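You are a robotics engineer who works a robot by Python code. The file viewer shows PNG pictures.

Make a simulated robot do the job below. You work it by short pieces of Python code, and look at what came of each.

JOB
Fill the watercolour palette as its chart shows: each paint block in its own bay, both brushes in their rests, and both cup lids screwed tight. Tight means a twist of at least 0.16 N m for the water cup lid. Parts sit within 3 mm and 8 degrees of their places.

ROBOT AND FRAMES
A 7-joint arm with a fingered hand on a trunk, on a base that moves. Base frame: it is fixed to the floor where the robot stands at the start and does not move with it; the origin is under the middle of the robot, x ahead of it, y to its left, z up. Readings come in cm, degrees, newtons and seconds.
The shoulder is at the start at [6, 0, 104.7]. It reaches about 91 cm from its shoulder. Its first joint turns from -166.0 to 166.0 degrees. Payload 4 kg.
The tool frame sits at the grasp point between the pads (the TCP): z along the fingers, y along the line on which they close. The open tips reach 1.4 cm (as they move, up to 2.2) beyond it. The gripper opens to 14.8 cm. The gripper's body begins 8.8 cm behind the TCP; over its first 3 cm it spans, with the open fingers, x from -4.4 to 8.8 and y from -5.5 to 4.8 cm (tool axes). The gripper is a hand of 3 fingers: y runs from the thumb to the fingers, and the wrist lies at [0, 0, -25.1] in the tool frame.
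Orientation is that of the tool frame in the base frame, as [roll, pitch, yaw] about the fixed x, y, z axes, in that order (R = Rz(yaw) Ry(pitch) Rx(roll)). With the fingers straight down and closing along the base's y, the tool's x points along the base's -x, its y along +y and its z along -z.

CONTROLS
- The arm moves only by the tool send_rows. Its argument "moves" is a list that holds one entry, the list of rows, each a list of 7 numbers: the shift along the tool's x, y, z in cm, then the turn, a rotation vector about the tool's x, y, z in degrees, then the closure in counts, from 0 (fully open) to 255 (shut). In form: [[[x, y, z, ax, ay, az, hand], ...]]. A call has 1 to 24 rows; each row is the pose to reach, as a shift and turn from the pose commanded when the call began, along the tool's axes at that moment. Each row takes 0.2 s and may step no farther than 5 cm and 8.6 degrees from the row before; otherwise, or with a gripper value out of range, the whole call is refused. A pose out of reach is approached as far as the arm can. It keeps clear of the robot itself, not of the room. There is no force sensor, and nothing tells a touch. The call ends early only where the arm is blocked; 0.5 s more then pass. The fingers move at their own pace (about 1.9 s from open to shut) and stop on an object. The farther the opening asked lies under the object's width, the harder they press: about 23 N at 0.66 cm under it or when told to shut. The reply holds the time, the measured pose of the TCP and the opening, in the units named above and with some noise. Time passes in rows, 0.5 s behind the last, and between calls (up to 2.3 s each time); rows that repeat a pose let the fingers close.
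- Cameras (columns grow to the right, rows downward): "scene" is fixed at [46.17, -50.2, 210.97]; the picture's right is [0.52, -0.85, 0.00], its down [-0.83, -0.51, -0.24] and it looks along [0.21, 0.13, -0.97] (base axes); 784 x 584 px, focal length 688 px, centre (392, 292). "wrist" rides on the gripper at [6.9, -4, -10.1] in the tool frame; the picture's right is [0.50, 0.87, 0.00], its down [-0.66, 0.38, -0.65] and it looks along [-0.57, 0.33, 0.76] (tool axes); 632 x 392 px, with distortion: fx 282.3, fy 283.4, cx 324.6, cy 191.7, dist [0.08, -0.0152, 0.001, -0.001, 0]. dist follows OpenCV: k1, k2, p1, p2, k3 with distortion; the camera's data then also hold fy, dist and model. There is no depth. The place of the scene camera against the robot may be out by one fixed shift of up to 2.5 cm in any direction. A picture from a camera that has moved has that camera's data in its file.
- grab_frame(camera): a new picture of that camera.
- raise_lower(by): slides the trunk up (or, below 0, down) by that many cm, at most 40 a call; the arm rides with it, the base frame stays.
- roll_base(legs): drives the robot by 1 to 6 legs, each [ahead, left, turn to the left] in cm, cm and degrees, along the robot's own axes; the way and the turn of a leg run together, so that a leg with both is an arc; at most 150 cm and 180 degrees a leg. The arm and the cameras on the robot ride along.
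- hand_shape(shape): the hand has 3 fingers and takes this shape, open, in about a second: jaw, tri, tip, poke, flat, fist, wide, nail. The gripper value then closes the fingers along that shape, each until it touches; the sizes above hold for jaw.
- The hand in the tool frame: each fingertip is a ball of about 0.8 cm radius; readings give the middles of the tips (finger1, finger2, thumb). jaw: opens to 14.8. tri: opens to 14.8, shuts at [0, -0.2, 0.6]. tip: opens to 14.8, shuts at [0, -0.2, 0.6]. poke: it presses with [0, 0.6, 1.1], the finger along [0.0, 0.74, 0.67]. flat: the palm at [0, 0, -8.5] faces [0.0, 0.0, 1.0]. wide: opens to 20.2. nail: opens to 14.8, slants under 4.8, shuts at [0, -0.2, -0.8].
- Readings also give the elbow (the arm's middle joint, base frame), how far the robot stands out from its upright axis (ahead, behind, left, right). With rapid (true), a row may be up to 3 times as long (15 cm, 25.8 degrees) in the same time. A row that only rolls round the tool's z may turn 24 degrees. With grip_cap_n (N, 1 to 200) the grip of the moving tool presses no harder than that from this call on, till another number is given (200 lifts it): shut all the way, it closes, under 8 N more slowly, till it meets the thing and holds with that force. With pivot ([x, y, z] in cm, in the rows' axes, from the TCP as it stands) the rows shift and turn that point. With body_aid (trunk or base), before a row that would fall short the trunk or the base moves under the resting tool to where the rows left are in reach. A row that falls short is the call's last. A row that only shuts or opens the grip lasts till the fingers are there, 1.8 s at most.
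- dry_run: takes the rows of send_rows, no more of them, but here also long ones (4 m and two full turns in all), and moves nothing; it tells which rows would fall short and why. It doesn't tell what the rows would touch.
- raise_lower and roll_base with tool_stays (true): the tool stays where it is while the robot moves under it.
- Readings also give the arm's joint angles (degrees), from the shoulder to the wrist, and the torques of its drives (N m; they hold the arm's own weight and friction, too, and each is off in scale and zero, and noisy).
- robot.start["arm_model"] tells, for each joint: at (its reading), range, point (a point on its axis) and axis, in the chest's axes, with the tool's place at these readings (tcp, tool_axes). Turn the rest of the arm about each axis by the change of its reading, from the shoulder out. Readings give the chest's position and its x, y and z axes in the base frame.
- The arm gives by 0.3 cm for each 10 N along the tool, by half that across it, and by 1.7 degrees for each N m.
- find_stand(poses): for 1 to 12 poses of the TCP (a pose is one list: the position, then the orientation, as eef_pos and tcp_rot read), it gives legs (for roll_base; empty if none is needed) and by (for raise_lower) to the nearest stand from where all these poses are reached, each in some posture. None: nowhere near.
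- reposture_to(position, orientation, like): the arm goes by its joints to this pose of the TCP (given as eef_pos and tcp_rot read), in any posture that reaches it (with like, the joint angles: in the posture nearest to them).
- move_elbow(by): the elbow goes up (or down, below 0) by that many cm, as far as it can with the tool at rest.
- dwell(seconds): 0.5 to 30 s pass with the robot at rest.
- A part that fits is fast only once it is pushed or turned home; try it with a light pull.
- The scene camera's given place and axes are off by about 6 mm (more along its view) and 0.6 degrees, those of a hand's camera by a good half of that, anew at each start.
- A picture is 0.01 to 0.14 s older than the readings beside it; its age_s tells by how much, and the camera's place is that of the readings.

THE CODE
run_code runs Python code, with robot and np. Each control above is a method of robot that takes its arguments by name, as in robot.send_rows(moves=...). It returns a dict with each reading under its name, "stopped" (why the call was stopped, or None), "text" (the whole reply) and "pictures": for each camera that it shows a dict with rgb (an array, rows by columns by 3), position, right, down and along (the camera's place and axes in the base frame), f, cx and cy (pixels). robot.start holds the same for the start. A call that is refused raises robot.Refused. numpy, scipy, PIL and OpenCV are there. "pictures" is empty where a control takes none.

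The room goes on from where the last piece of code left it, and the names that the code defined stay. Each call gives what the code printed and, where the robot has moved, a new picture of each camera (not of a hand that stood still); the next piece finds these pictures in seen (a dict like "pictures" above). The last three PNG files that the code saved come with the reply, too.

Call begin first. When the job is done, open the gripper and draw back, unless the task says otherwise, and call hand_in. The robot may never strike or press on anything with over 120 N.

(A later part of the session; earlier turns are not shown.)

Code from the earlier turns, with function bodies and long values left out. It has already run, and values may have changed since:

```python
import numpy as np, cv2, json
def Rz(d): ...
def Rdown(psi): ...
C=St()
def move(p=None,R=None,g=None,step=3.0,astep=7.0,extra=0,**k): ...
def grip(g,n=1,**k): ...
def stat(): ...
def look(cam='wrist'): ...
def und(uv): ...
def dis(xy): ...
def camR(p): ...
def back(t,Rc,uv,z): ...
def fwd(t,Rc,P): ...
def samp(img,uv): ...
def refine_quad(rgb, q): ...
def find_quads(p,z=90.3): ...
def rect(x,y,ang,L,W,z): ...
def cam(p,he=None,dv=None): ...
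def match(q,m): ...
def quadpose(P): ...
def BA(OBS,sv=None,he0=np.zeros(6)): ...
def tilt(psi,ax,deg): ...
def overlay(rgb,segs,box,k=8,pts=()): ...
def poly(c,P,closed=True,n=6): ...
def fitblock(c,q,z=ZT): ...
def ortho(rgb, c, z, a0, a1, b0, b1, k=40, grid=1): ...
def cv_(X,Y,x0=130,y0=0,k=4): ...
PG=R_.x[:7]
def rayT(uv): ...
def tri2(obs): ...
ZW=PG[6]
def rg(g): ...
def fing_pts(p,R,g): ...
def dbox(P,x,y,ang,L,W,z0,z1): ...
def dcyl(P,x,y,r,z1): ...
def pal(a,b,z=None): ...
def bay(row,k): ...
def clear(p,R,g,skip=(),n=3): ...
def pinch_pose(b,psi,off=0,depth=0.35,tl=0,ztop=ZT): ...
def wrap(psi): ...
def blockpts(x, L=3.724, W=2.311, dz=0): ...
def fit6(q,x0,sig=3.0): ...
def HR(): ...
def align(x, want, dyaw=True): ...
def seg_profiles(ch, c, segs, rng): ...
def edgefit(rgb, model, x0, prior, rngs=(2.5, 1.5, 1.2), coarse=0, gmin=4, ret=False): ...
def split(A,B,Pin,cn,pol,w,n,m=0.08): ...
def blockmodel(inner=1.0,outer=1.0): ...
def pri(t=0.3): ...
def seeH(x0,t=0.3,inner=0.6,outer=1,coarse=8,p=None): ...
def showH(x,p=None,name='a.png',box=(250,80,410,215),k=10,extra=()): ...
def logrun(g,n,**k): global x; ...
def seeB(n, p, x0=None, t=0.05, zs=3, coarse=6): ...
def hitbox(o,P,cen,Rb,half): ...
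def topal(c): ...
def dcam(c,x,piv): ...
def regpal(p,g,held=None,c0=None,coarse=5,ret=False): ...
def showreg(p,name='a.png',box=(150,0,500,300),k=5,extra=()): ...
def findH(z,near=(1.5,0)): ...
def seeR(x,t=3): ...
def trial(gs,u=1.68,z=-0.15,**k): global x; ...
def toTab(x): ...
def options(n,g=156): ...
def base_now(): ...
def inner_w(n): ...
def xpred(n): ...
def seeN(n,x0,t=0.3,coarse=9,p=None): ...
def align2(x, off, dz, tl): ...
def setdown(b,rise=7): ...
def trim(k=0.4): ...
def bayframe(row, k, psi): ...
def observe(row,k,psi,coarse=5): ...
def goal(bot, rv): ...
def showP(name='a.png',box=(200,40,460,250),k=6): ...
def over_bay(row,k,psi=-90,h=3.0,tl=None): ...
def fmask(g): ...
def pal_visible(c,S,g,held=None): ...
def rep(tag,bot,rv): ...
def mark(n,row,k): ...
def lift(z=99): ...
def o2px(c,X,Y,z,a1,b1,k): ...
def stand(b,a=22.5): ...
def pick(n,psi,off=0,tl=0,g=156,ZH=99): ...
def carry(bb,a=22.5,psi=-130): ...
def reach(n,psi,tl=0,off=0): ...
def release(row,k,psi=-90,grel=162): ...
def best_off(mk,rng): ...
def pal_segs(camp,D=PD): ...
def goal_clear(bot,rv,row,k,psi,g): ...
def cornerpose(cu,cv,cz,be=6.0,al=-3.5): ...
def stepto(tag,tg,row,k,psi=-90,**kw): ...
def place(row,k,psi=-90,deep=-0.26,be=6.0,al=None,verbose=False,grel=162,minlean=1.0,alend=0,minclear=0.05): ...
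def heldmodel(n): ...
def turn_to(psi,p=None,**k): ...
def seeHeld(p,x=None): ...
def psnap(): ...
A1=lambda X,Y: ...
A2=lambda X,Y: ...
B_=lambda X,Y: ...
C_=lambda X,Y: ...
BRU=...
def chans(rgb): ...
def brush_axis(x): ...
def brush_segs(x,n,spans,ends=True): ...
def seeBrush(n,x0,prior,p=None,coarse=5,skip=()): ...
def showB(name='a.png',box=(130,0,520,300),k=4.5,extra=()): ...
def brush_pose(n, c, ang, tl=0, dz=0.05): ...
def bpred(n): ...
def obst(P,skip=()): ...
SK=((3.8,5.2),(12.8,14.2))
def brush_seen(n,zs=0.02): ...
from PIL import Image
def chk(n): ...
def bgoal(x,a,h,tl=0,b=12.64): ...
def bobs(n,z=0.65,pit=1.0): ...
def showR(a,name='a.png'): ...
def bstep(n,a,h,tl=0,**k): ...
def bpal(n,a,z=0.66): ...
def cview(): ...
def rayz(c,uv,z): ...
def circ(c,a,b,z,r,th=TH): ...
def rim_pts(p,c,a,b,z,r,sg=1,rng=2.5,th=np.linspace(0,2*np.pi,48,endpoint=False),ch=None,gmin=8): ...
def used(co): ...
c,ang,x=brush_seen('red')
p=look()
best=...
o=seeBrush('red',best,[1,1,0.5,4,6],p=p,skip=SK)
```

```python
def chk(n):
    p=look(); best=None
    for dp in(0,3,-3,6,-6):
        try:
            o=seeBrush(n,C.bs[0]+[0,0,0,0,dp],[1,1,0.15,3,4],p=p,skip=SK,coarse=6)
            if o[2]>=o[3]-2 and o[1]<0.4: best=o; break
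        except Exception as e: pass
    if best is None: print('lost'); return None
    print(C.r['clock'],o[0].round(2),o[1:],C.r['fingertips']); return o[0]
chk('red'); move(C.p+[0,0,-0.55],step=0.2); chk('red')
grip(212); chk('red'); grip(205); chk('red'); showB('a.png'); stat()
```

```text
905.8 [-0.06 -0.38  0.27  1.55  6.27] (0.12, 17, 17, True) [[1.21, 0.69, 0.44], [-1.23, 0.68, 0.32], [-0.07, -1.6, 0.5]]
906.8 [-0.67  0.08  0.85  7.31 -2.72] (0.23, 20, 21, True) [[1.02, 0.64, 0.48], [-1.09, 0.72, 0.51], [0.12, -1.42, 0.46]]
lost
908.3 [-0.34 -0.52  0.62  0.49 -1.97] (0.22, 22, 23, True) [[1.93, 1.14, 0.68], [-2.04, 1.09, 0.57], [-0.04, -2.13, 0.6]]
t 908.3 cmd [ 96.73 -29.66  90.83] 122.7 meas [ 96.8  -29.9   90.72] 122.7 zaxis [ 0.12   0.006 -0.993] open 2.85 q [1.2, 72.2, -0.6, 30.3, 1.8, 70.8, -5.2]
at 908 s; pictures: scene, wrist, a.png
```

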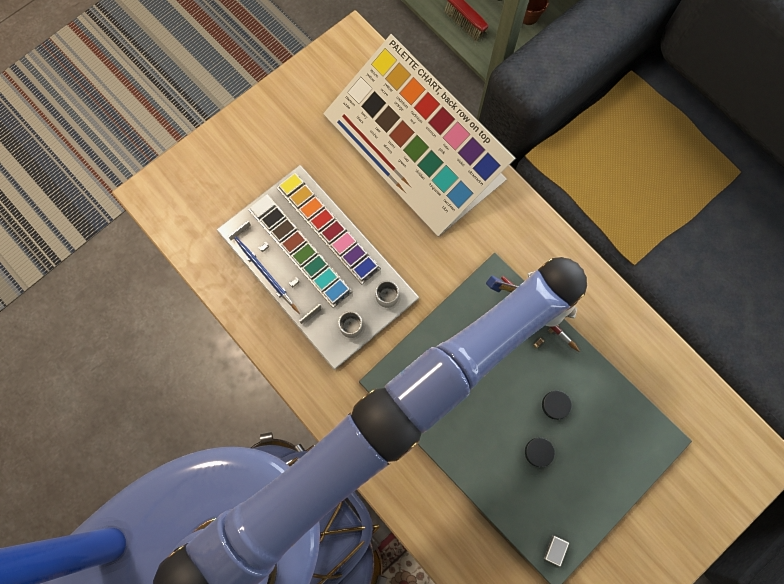

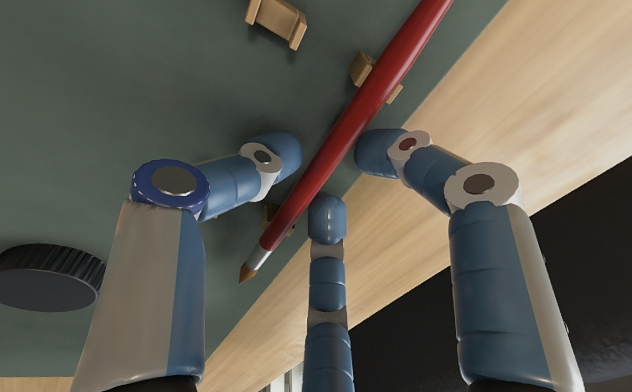

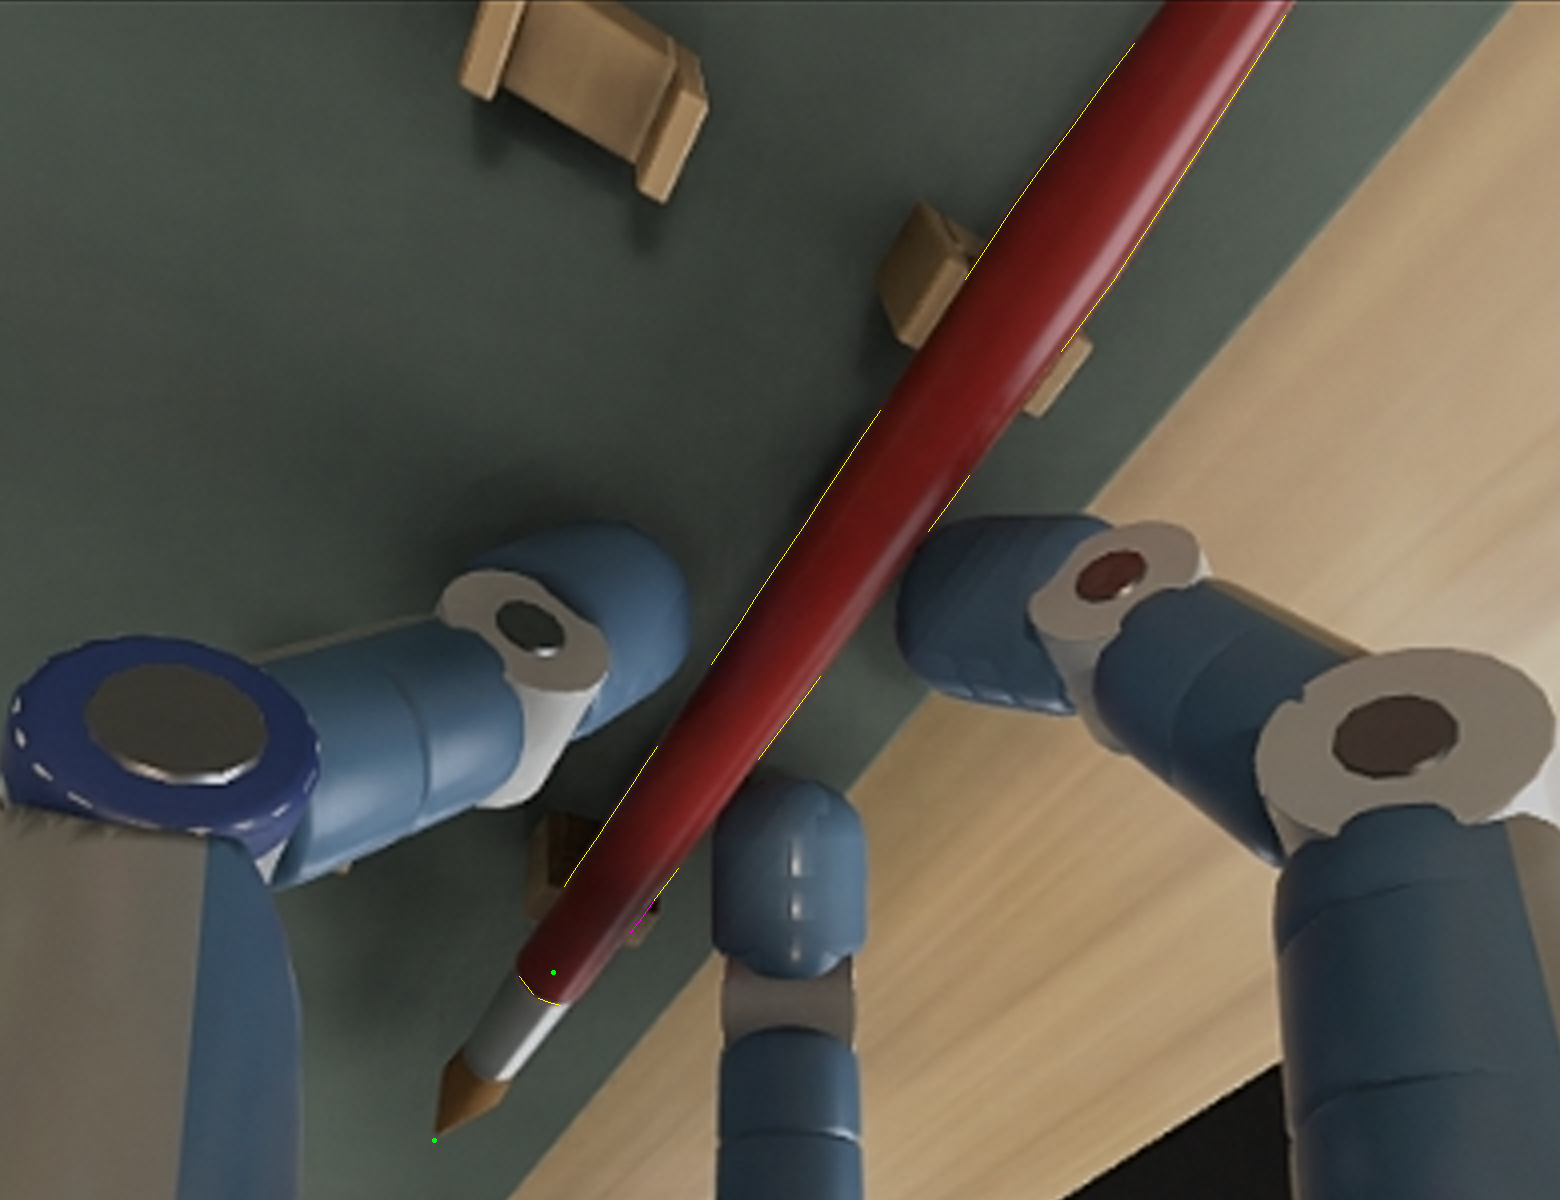

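```python
c,ang,x=brush_seen('red')
move(C.p+C.R@(x[:3]-np.array([0.1,-0.42,0.68])),step=0.5); c,ang,x=brush_seen('red')
grip(212,grip_cap_n=5); chk('red'); grip(219); chk('red'); grip(226); chk('red')
for i in range(4):
    C.r=robot.dwell(seconds=0.6); chk('red')
showB('a.png')
```

```text
seen [-0.44 -0.54  0.52 -0.31 -0.01] (0.08, 20, 21, True) table [ 96.27 -30.12  90.25] 93.2
 seen [ 0.08 -0.44  0.7  -0.33 -0.01] (0.1, 20, 20, True) table [ 96.25 -30.14  90.23] 93.2
909.7 [ 0.16 -0.44  0.76  0.31 -1.59] (0.13, 17, 18, True) [[1.48, 0.89, 0.4], [-1.47, 0.77, 0.4], [0.02, -1.84, 0.52]]
911.0 [ 0.17 -0.39  0.72  0.62 -1.57] (0.13, 17, 18, True) [[1.23, 0.78, 0.38], [-1.23, 0.68, 0.37], [0.01, -1.74, 0.47]]
911.4 [ 0.18 -0.36  0.62  0.31 -0.62] (0.11, 15, 15, True) [[1.13, 0.69, 0.38], [-1.08, 0.73, 0.47], [-0.04, -1.58, 0.44]]
912.0 [ 0.16 -0.37  0.64  0.23 -0.52] (0.13, 15, 16, True) [[1.13, 0.69, 0.38], [-1.08, 0.73, 0.47], [-0.04, -1.58, 0.44]]
912.6 [ 0.2  -0.39  0.65  0.84 -0.88] (0.12, 15, 16, True) [[1.13, 0.69, 0.38], [-1.17, 0.57, 0.39], [-0.04, -1.58, 0.44]]
913.2 [ 0.15 -0.39  0.65  0.8  -0.44] (0.11, 14, 15, True) [[1.13, 0.69, 0.38], [-1.17, 0.57, 0.39], [-0.04, -1.58, 0.44]]
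913.8 [ 0.13 -0.39  0.64  0.58 -0.17] (0.15, 15, 16, True) [[1.13, 0.69, 0.38], [-1.17, 0.57, 0.39], [-0.04, -1.58, 0.44]]
at 914 s; pictures: scene, wrist, a.png
```

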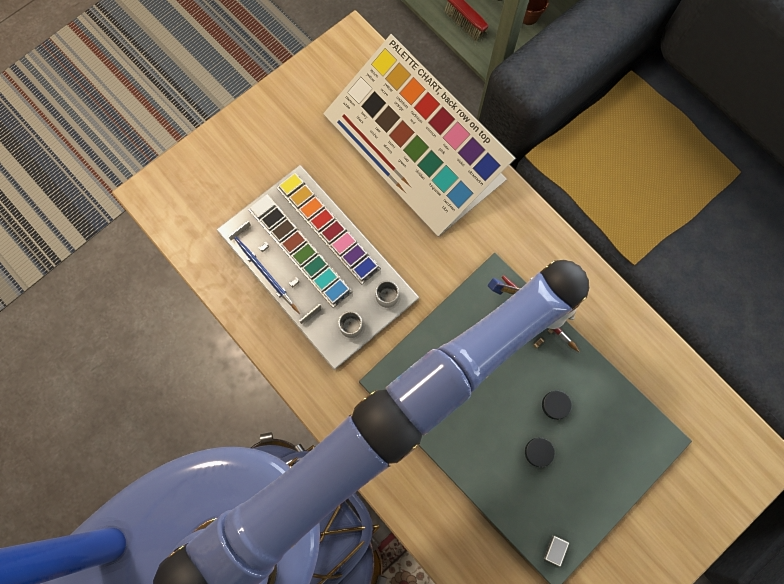

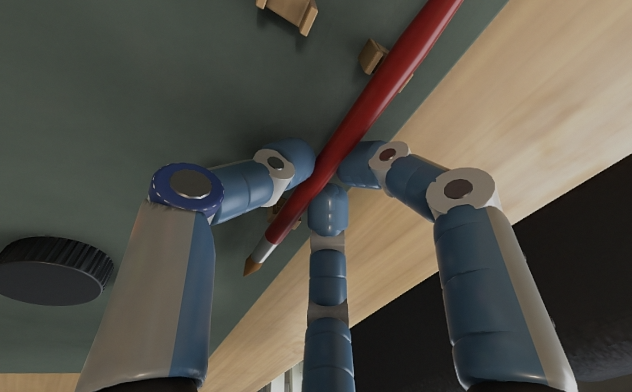

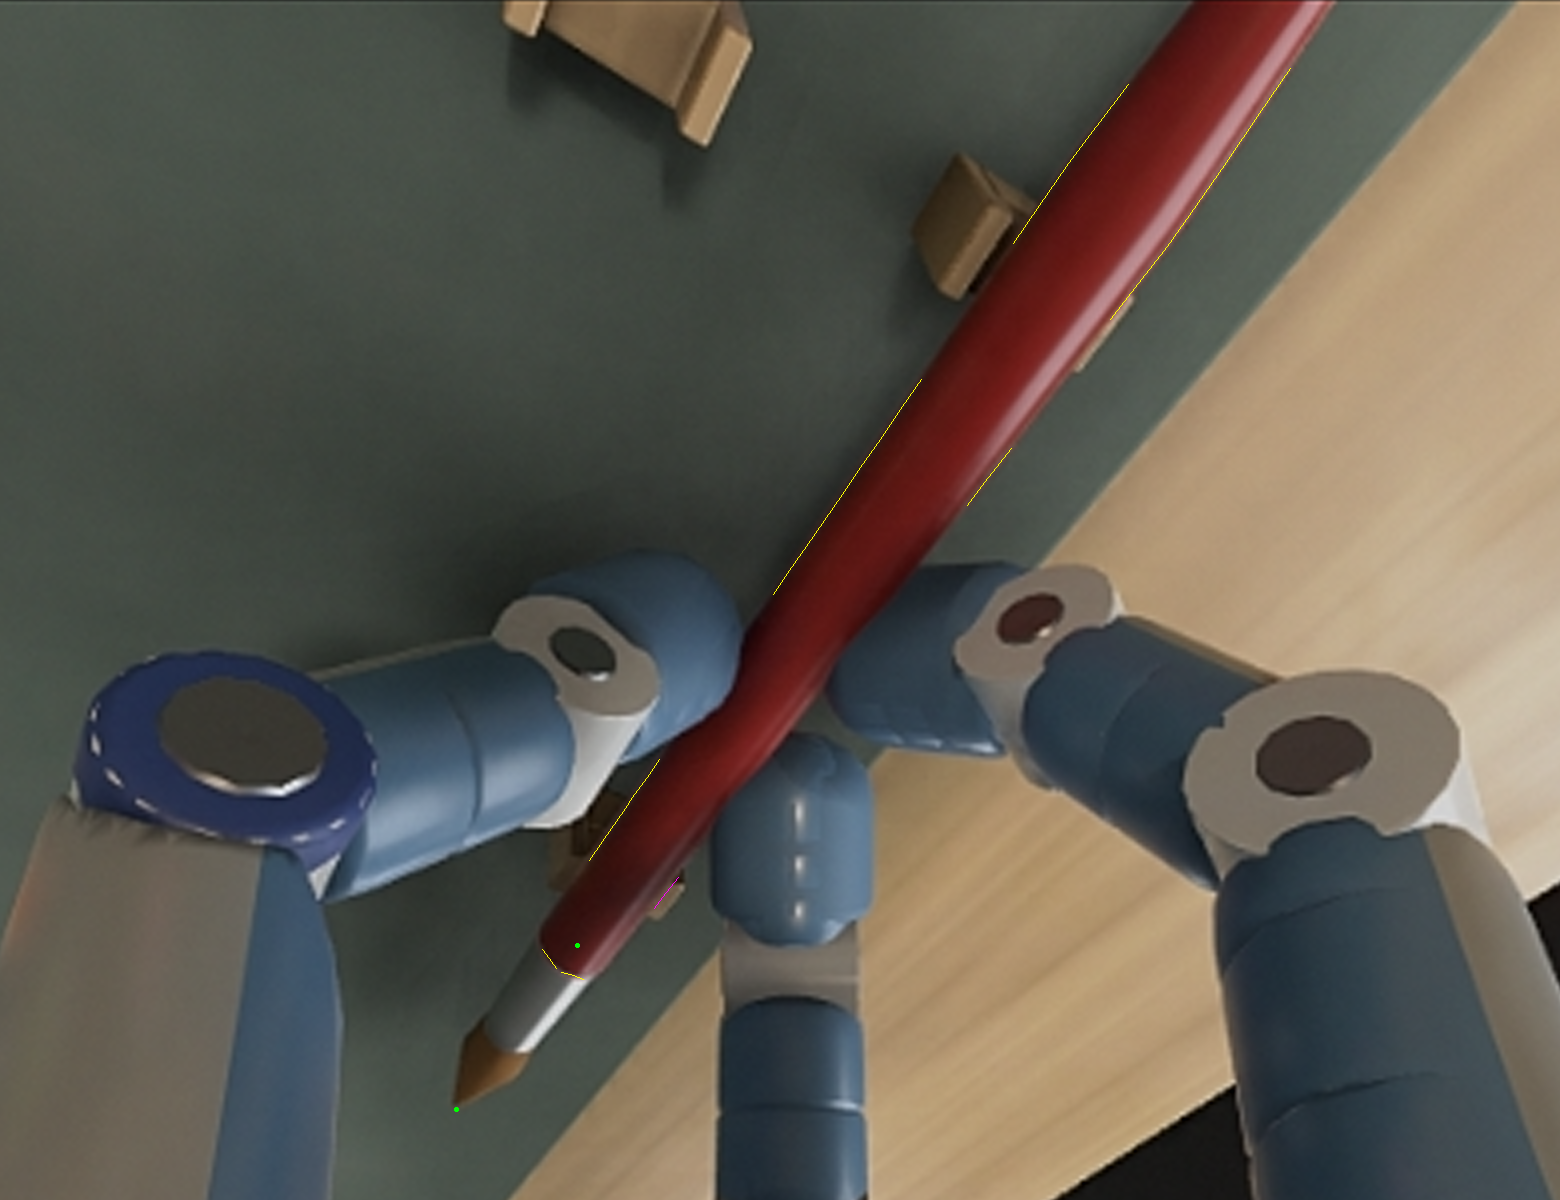

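```python
move(C.p+[0,0,0.5],step=0.25); chk('red')
for i in range(8):
    C.r=robot.dwell(seconds=0.8); chk('red')
showB('a.png')
```

```text
914.5 [ 0.16 -0.37  0.67  0.72 -0.05] (0.13, 16, 16, True) [[1.13, 0.69, 0.38], [-1.13, 0.65, 0.43], [-0.04, -1.58, 0.44]]
915.3 [ 0.17 -0.37  0.67  0.8  -0.15] (0.14, 15, 15, True) [[1.13, 0.69, 0.38], [-1.13, 0.65, 0.43], [-0.04, -1.58, 0.44]]
916.1 [ 0.16 -0.37  0.66  0.71  0.02] (0.14, 15, 15, True) [[1.13, 0.69, 0.38], [-1.13, 0.65, 0.43], [-0.04, -1.58, 0.44]]
916.9 [ 0.18 -0.37  0.68  0.81 -0.26] (0.14, 15, 15, True) [[1.13, 0.69, 0.38], [-1.13, 0.65, 0.43], [-0.04, -1.58, 0.44]]
917.7 [ 0.17 -0.37  0.66  0.72 -0.04] (0.1, 15, 15, True) [[1.13, 0.69, 0.38], [-1.13, 0.65, 0.43], [-0.04, -1.58, 0.44]]
918.5 [ 0.13 -0.37  0.67  0.65  0.18] (0.11, 15, 15, True) [[1.13, 0.69, 0.38], [-1.13, 0.65, 0.43], [-0.04, -1.58, 0.44]]
919.3 [ 0.16 -0.37  0.67  0.76 -0.11] (0.14, 15, 15, True) [[1.13, 0.69, 0.38], [-1.13, 0.65, 0.43], [-0.04, -1.58, 0.44]]
920.1 [ 0.16 -0.37  0.67  0.75 -0.02] (0.15, 15, 15, True) [[1.13, 0.69, 0.38], [-1.13, 0.65, 0.43], [-0.04, -1.58, 0.44]]
920.9 [ 0.19 -0.38  0.66  0.82 -0.26] (0.12, 15, 15, True) [[1.13, 0.69, 0.38], [-1.16, 0.56, 0.36], [-0.04, -1.58, 0.44]]
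at 921 s; pictures: scene, wrist, a.png
```

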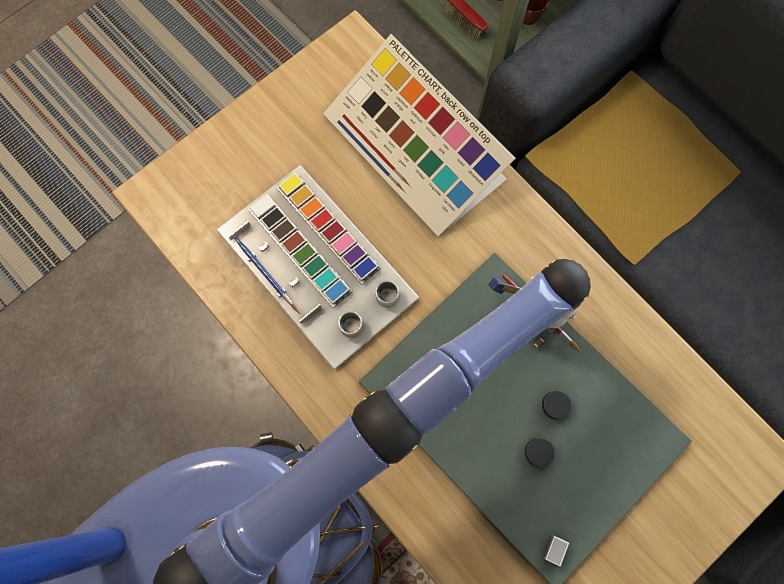

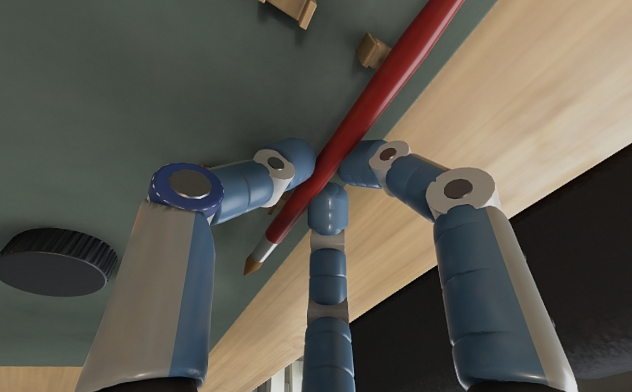

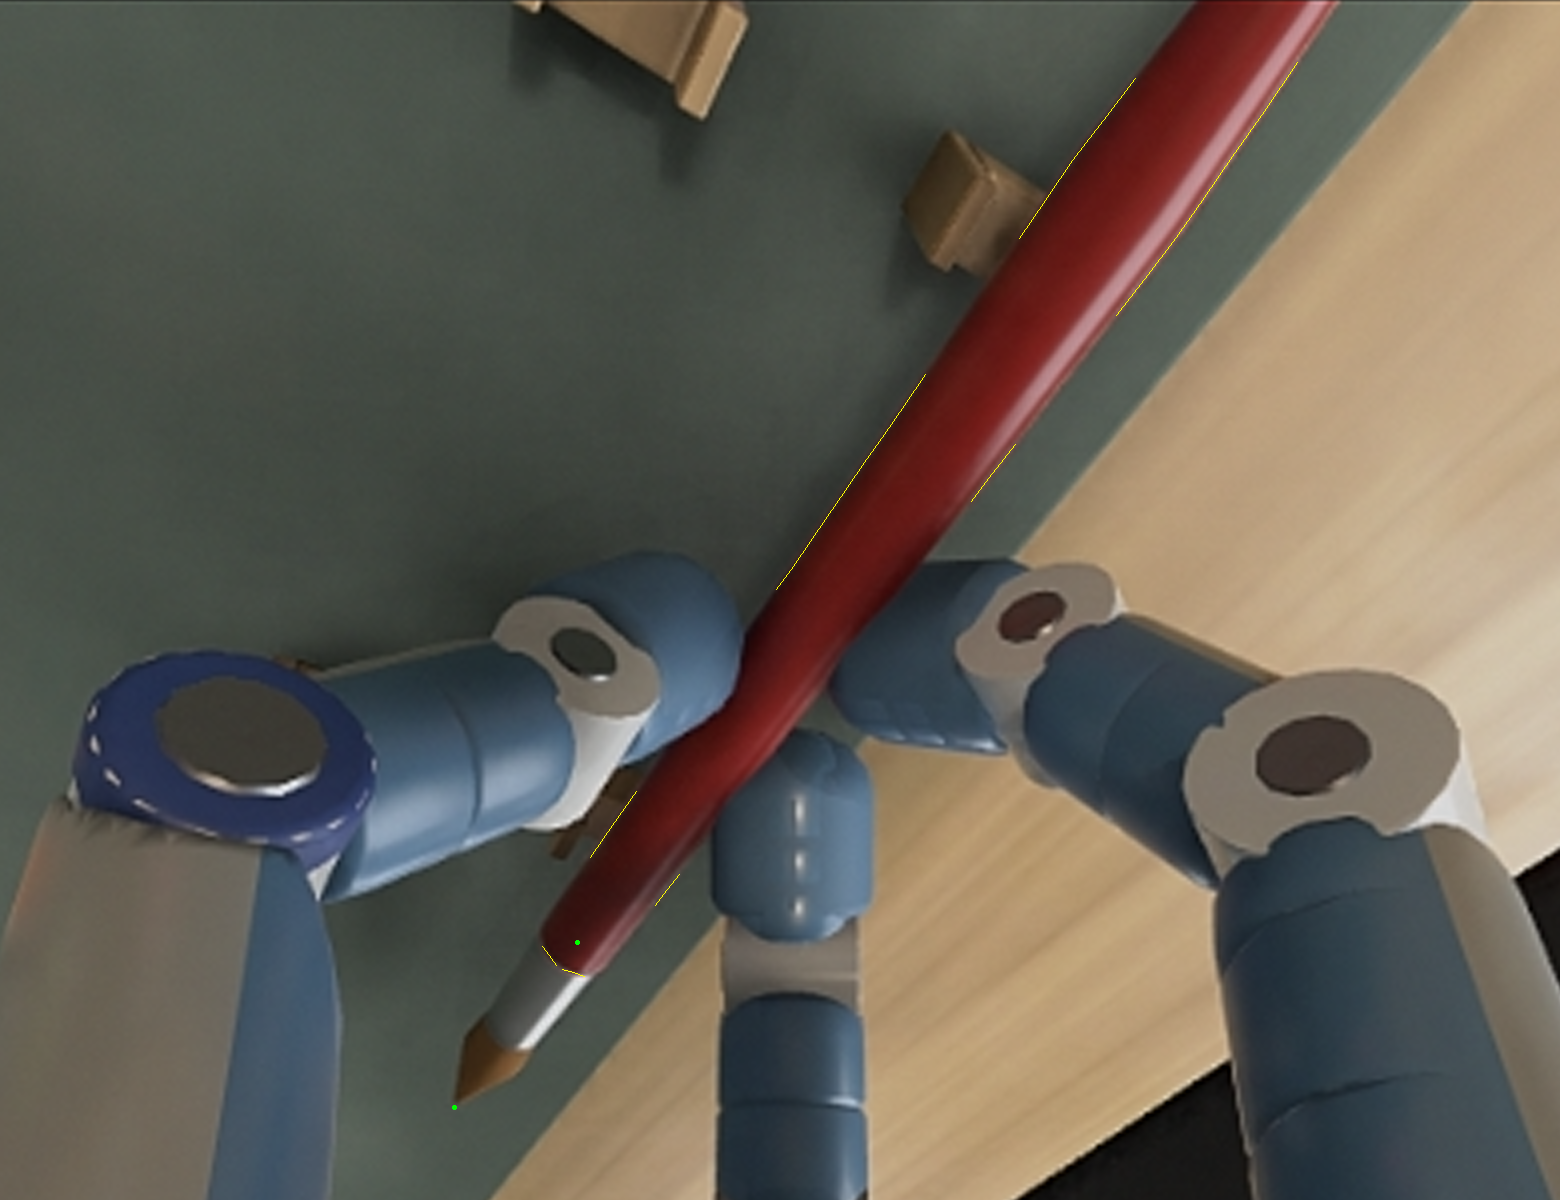

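```python
move(C.p+[0,0,1.6],step=0.5); move([94,C.p[1],96],step=1.2); trim(); chk('red')
move([72,-28,99],Rdown(120),step=2.0); trim(); XR=chk('red')
stand(-4,22.5); chk('red')
x=np.array([0.16,-0.37,0.67,0.75,0.0]); p,R=bgoal(x,-4.69,3,-4)
move([p[0],p[1],97.5],R,step=2); move(p,R,step=1.2); trim()
x,q,d=bobs('red',z=0.67,pit=0); showR(-4.69)
```

```text
923.3 [ 0.18 -0.4   0.64  0.72  0.17] (0.07, 15, 15, True) [[1.13, 0.69, 0.38], [-1.16, 0.56, 0.36], [-0.04, -1.58, 0.44]]
926.2 [ 0.19 -0.4   0.63  0.84  0.2 ] (0.07, 15, 15, True) [[1.13, 0.69, 0.38], [-1.16, 0.56, 0.36], [-0.04, -1.58, 0.44]]
base [22.7 -3.5] -1.0
928.5 [ 0.24 -0.38  0.66  1.15 -0.8 ] (0.1, 14, 15, True) [[1.13, 0.69, 0.38], [-1.16, 0.56, 0.36], [-0.04, -1.58, 0.44]]
brush [ 0.13 -0.36  0.67  0.63 -0.02] 0.13 reg [-0.11  0.07  0.08  0.04  0.11 -0.24] 0.19 56 57 | pal [-5.07 13.02  3.97] yaw -0.06 pitch -0.12
at 932 s; pictures: scene, wrist, a.png
```

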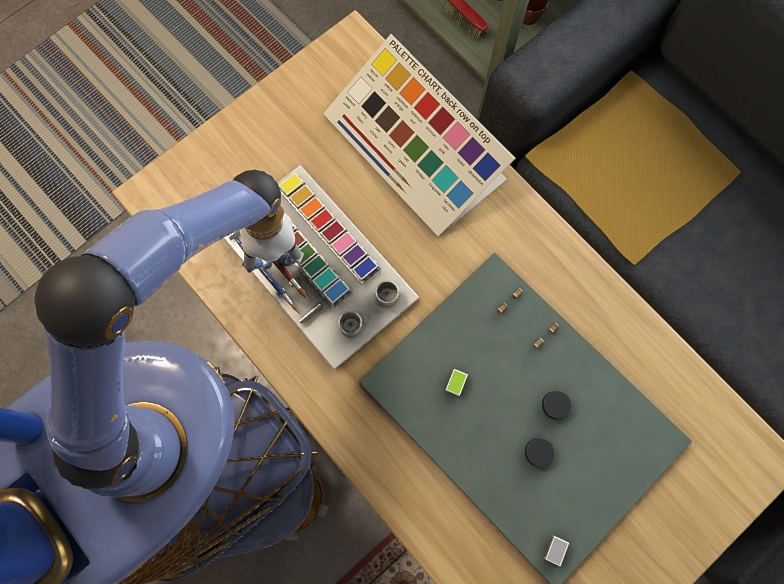

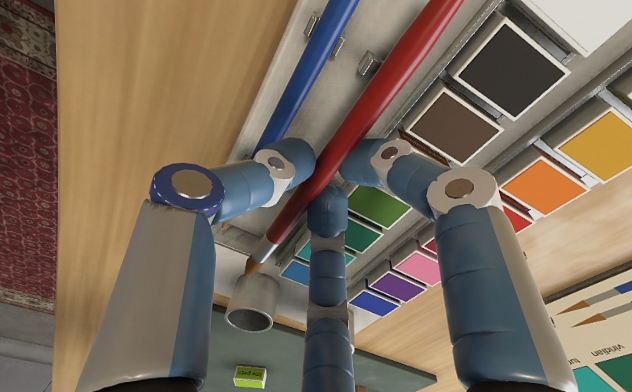

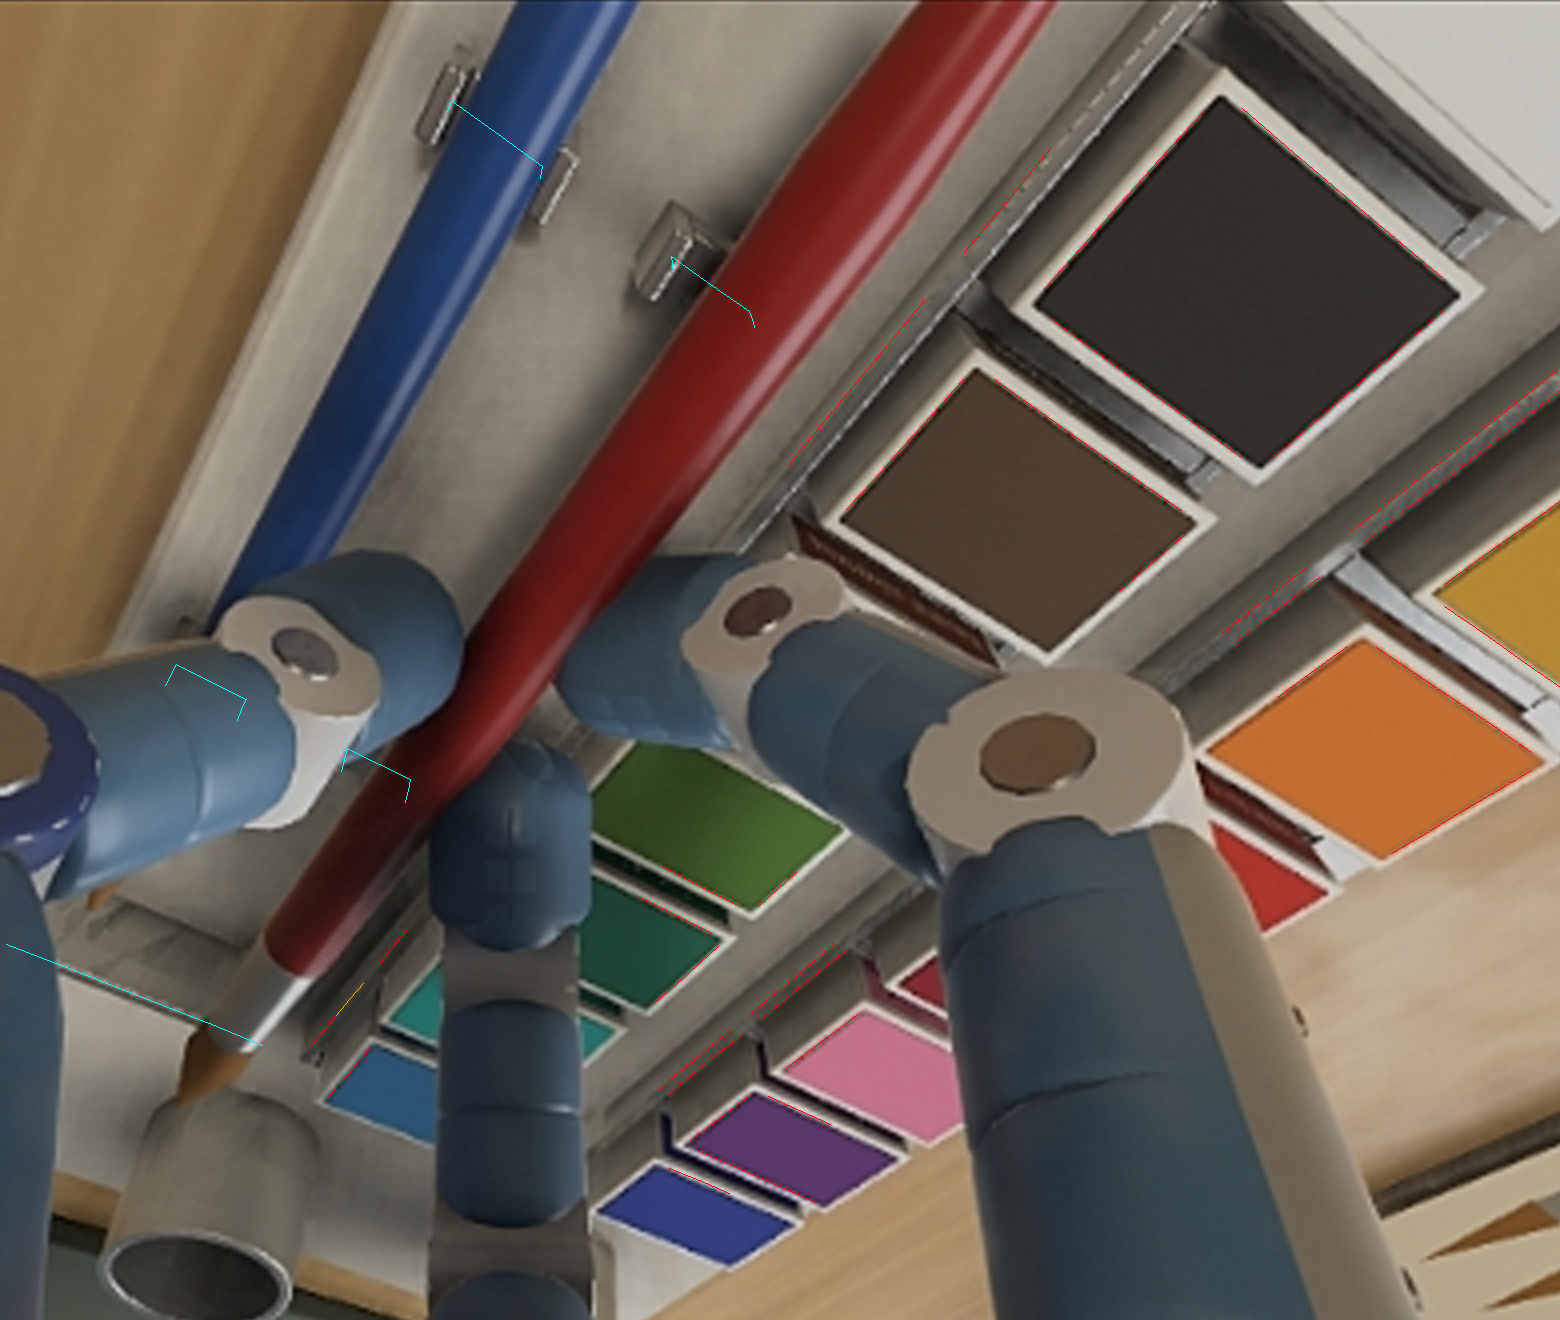

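```python
def bstep(n,a,h,bb=12.62,**k):
    x,q,d=bobs(n,**k); dq=np.array([a,bb,0.66+h])-q; yaw=np.degrees(np.arctan2(d[1],d[0]))-90
    R=Rz(-yaw)@C.R; oo,e=brush_axis(x); p=C.p+C.R@oo+Rz(PG[2])@dq-R@oo
    return p,R
kw=dict(z=0.66,pit=0)
p,R=bstep('red',-4.66,1.3,**kw); move(p,R,step=0.6)
p,R=bstep('red',-4.66,0.55,**kw); move(p,R,step=0.25)
x,q,d=bobs('red',**kw); showR(-4.69); print(C.r['fingertips'])
```

```text
brush [ 0.13 -0.36  0.66  0.62 -0.02] 0.13 reg [-0.11  0.07  0.08  0.03  0.1  -0.24] 0.19 56 57 | pal [-5.07 13.03  3.98] yaw -0.06 pitch -0.12
brush [ 0.2  -0.33  0.66  0.7  -0.02] 0.36 reg [-0.    0.07  0.   -0.05  0.15 -0.17] 0.17 53 54 | pal [-4.51 12.53  1.77] yaw -0.08 pitch -0.07
brush [ 0.25 -0.3   0.66  0.76 -0.02] 0.5 reg [-0.05  0.09 -0.    0.02  0.2  -0.05] 0.14 46 47 | pal [-4.76 12.73  1.19] yaw -0.08 pitch -0.12
[[0.99, 0.72, 0.45], [-1.19, 0.71, 0.35], [0.02, -1.49, 0.42]]
at 934 s; pictures: scene, wrist, a.png
```

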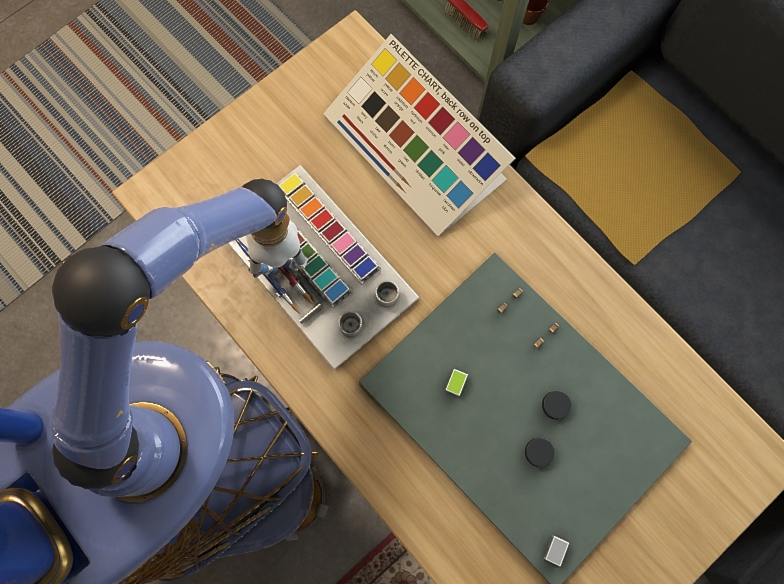

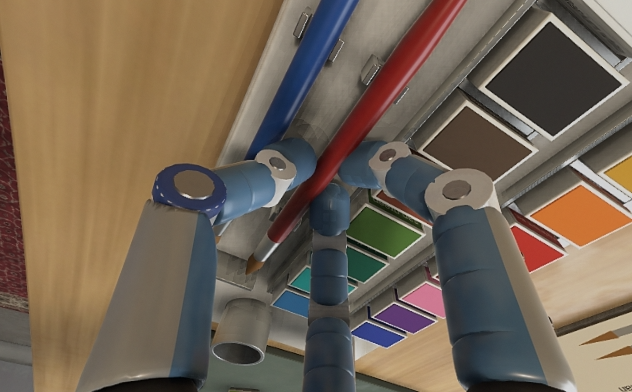

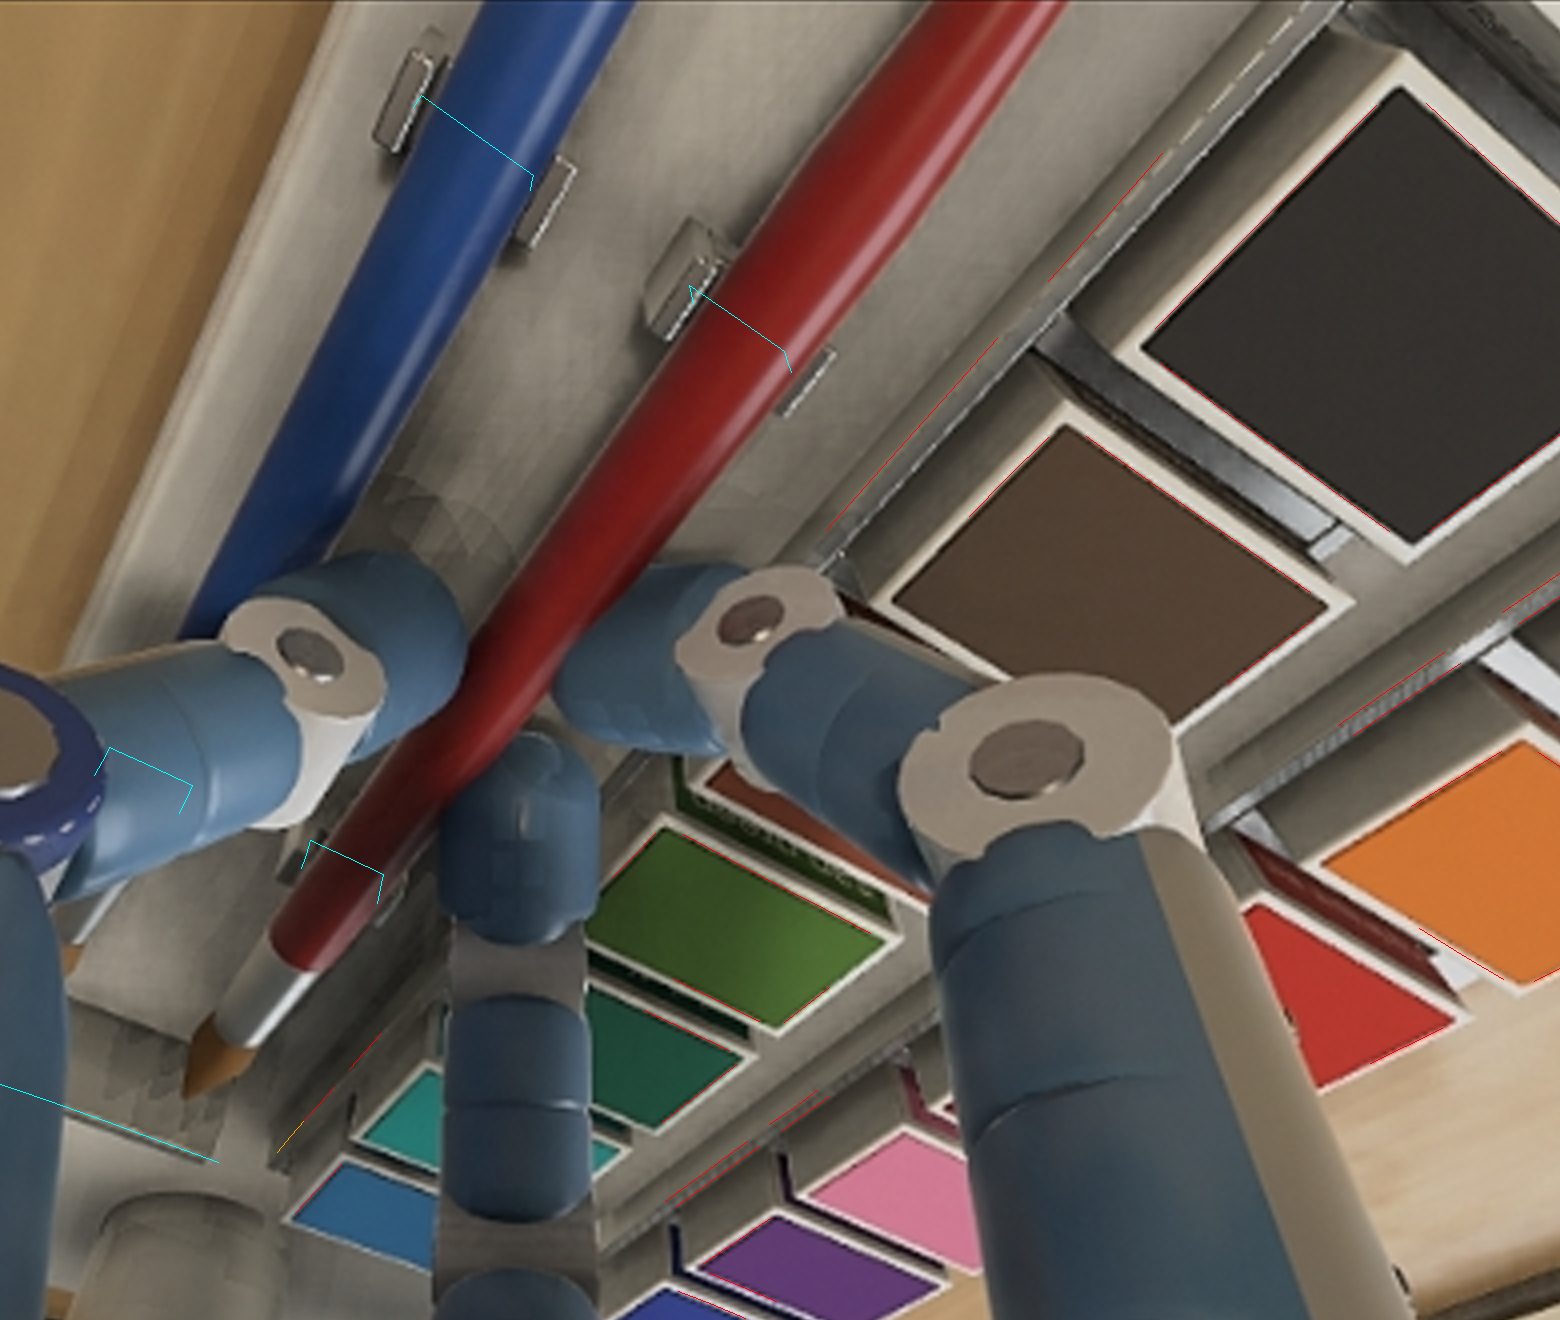

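```python
move(C.p+[0.06,-0.1,-0.1],step=0.2); x,q,d=bobs('red',**kw); print(C.r['fingertips'])
grip(213,2); print(C.r['fingertips'])
Image.fromarray(look()['rgb']).resize((1896,1176),Image.LANCZOS).save('a.png')
```

```text
brush [ 0.35 -0.35  0.66  0.63 -0.02] 0.51 reg [-0.    0.09  0.    0.02  0.2  -0.07] 0.15 48 49 | pal [-4.63 12.71  1.18] yaw 0.08 pitch -0.02
[[1.3, 0.68, 0.59], [-1.32, 0.85, 0.57], [0.0, -1.62, 0.56]]
[[1.76, 1.06, 0.56], [-1.73, 0.9, 0.62], [0.01, -1.93, 0.61]]
at 936 s; pictures: scene, wrist, a.png
```

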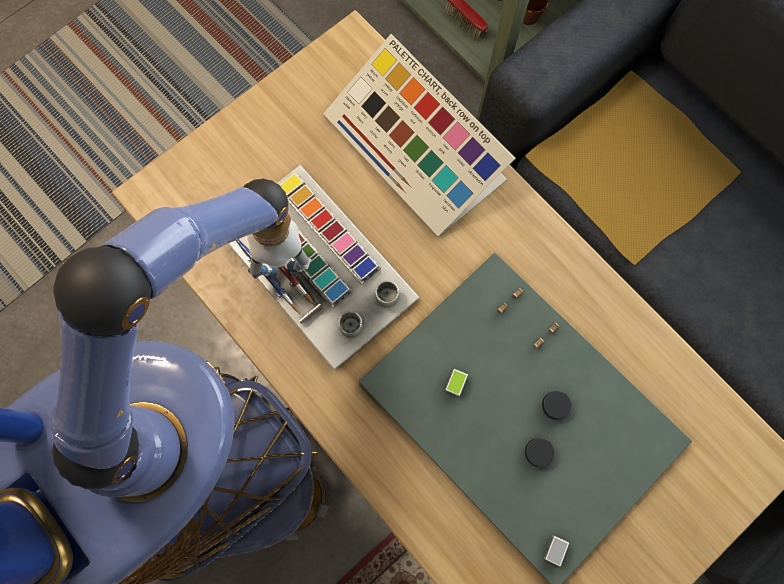

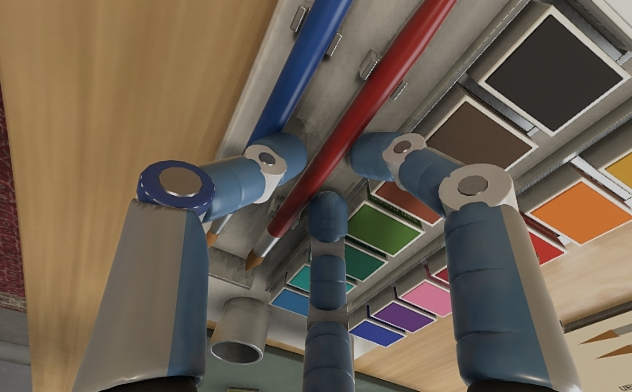

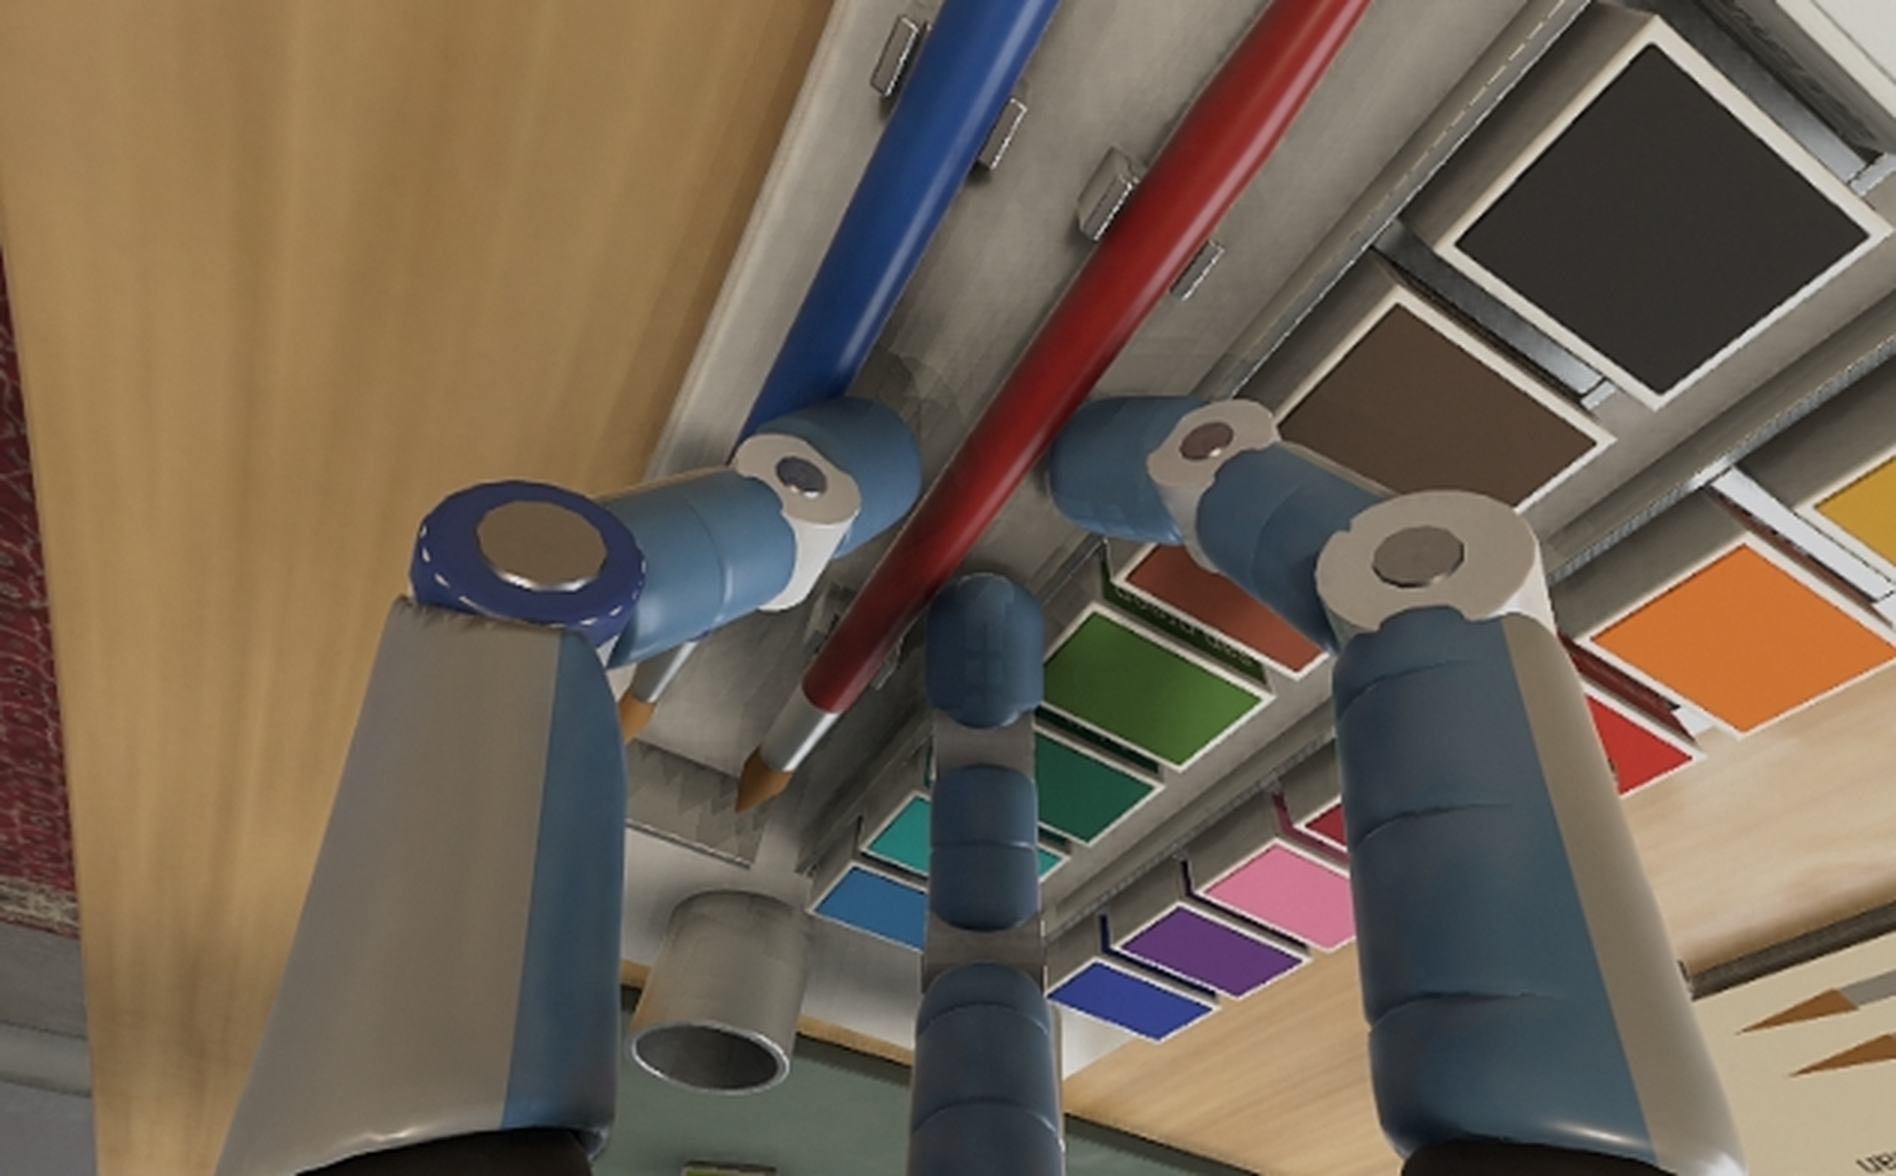

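```python
move(C.p+[0,0,1.6],step=0.4); move([C.p[0],C.p[1],98.5],Rdown(120),step=2); trim()
BRU['red']['c']=pal(-4.69,12.64,ZW+0.66); BRU['red']['ang']=89.75
grip(90,grip_cap_n=200)
turn_to(-180,[67,7,98.5]); C.r=robot.dwell(seconds=0.5)
bpal('blue',-7.72); bpal('red',-4.69); BV=[C.bo]
p,c=C.bo; ex=[]
for bb in(1.67,22.43):
    for z in(1.4,0.66,-0.52): ex.append((poly(c,[np.array([-8.7,bb,z]),np.array([-3.7,bb,z])],False,6),'cyan'))
showB('a.png',box=(100,0,560,200),k=4,extra=ex)
```

```text
blue in palette [-7.65 12.7  -0.08] 0.13 34 True reg [-0.    0.04  0.04 -0.09  0.17 -0.14] 0.16 96
red in palette [-4.66 12.47 -0.21] 0.27 25 True reg [-0.    0.04  0.04 -0.09  0.17 -0.15] 0.16 96
at 942 s; pictures: scene, wrist, a.png
```

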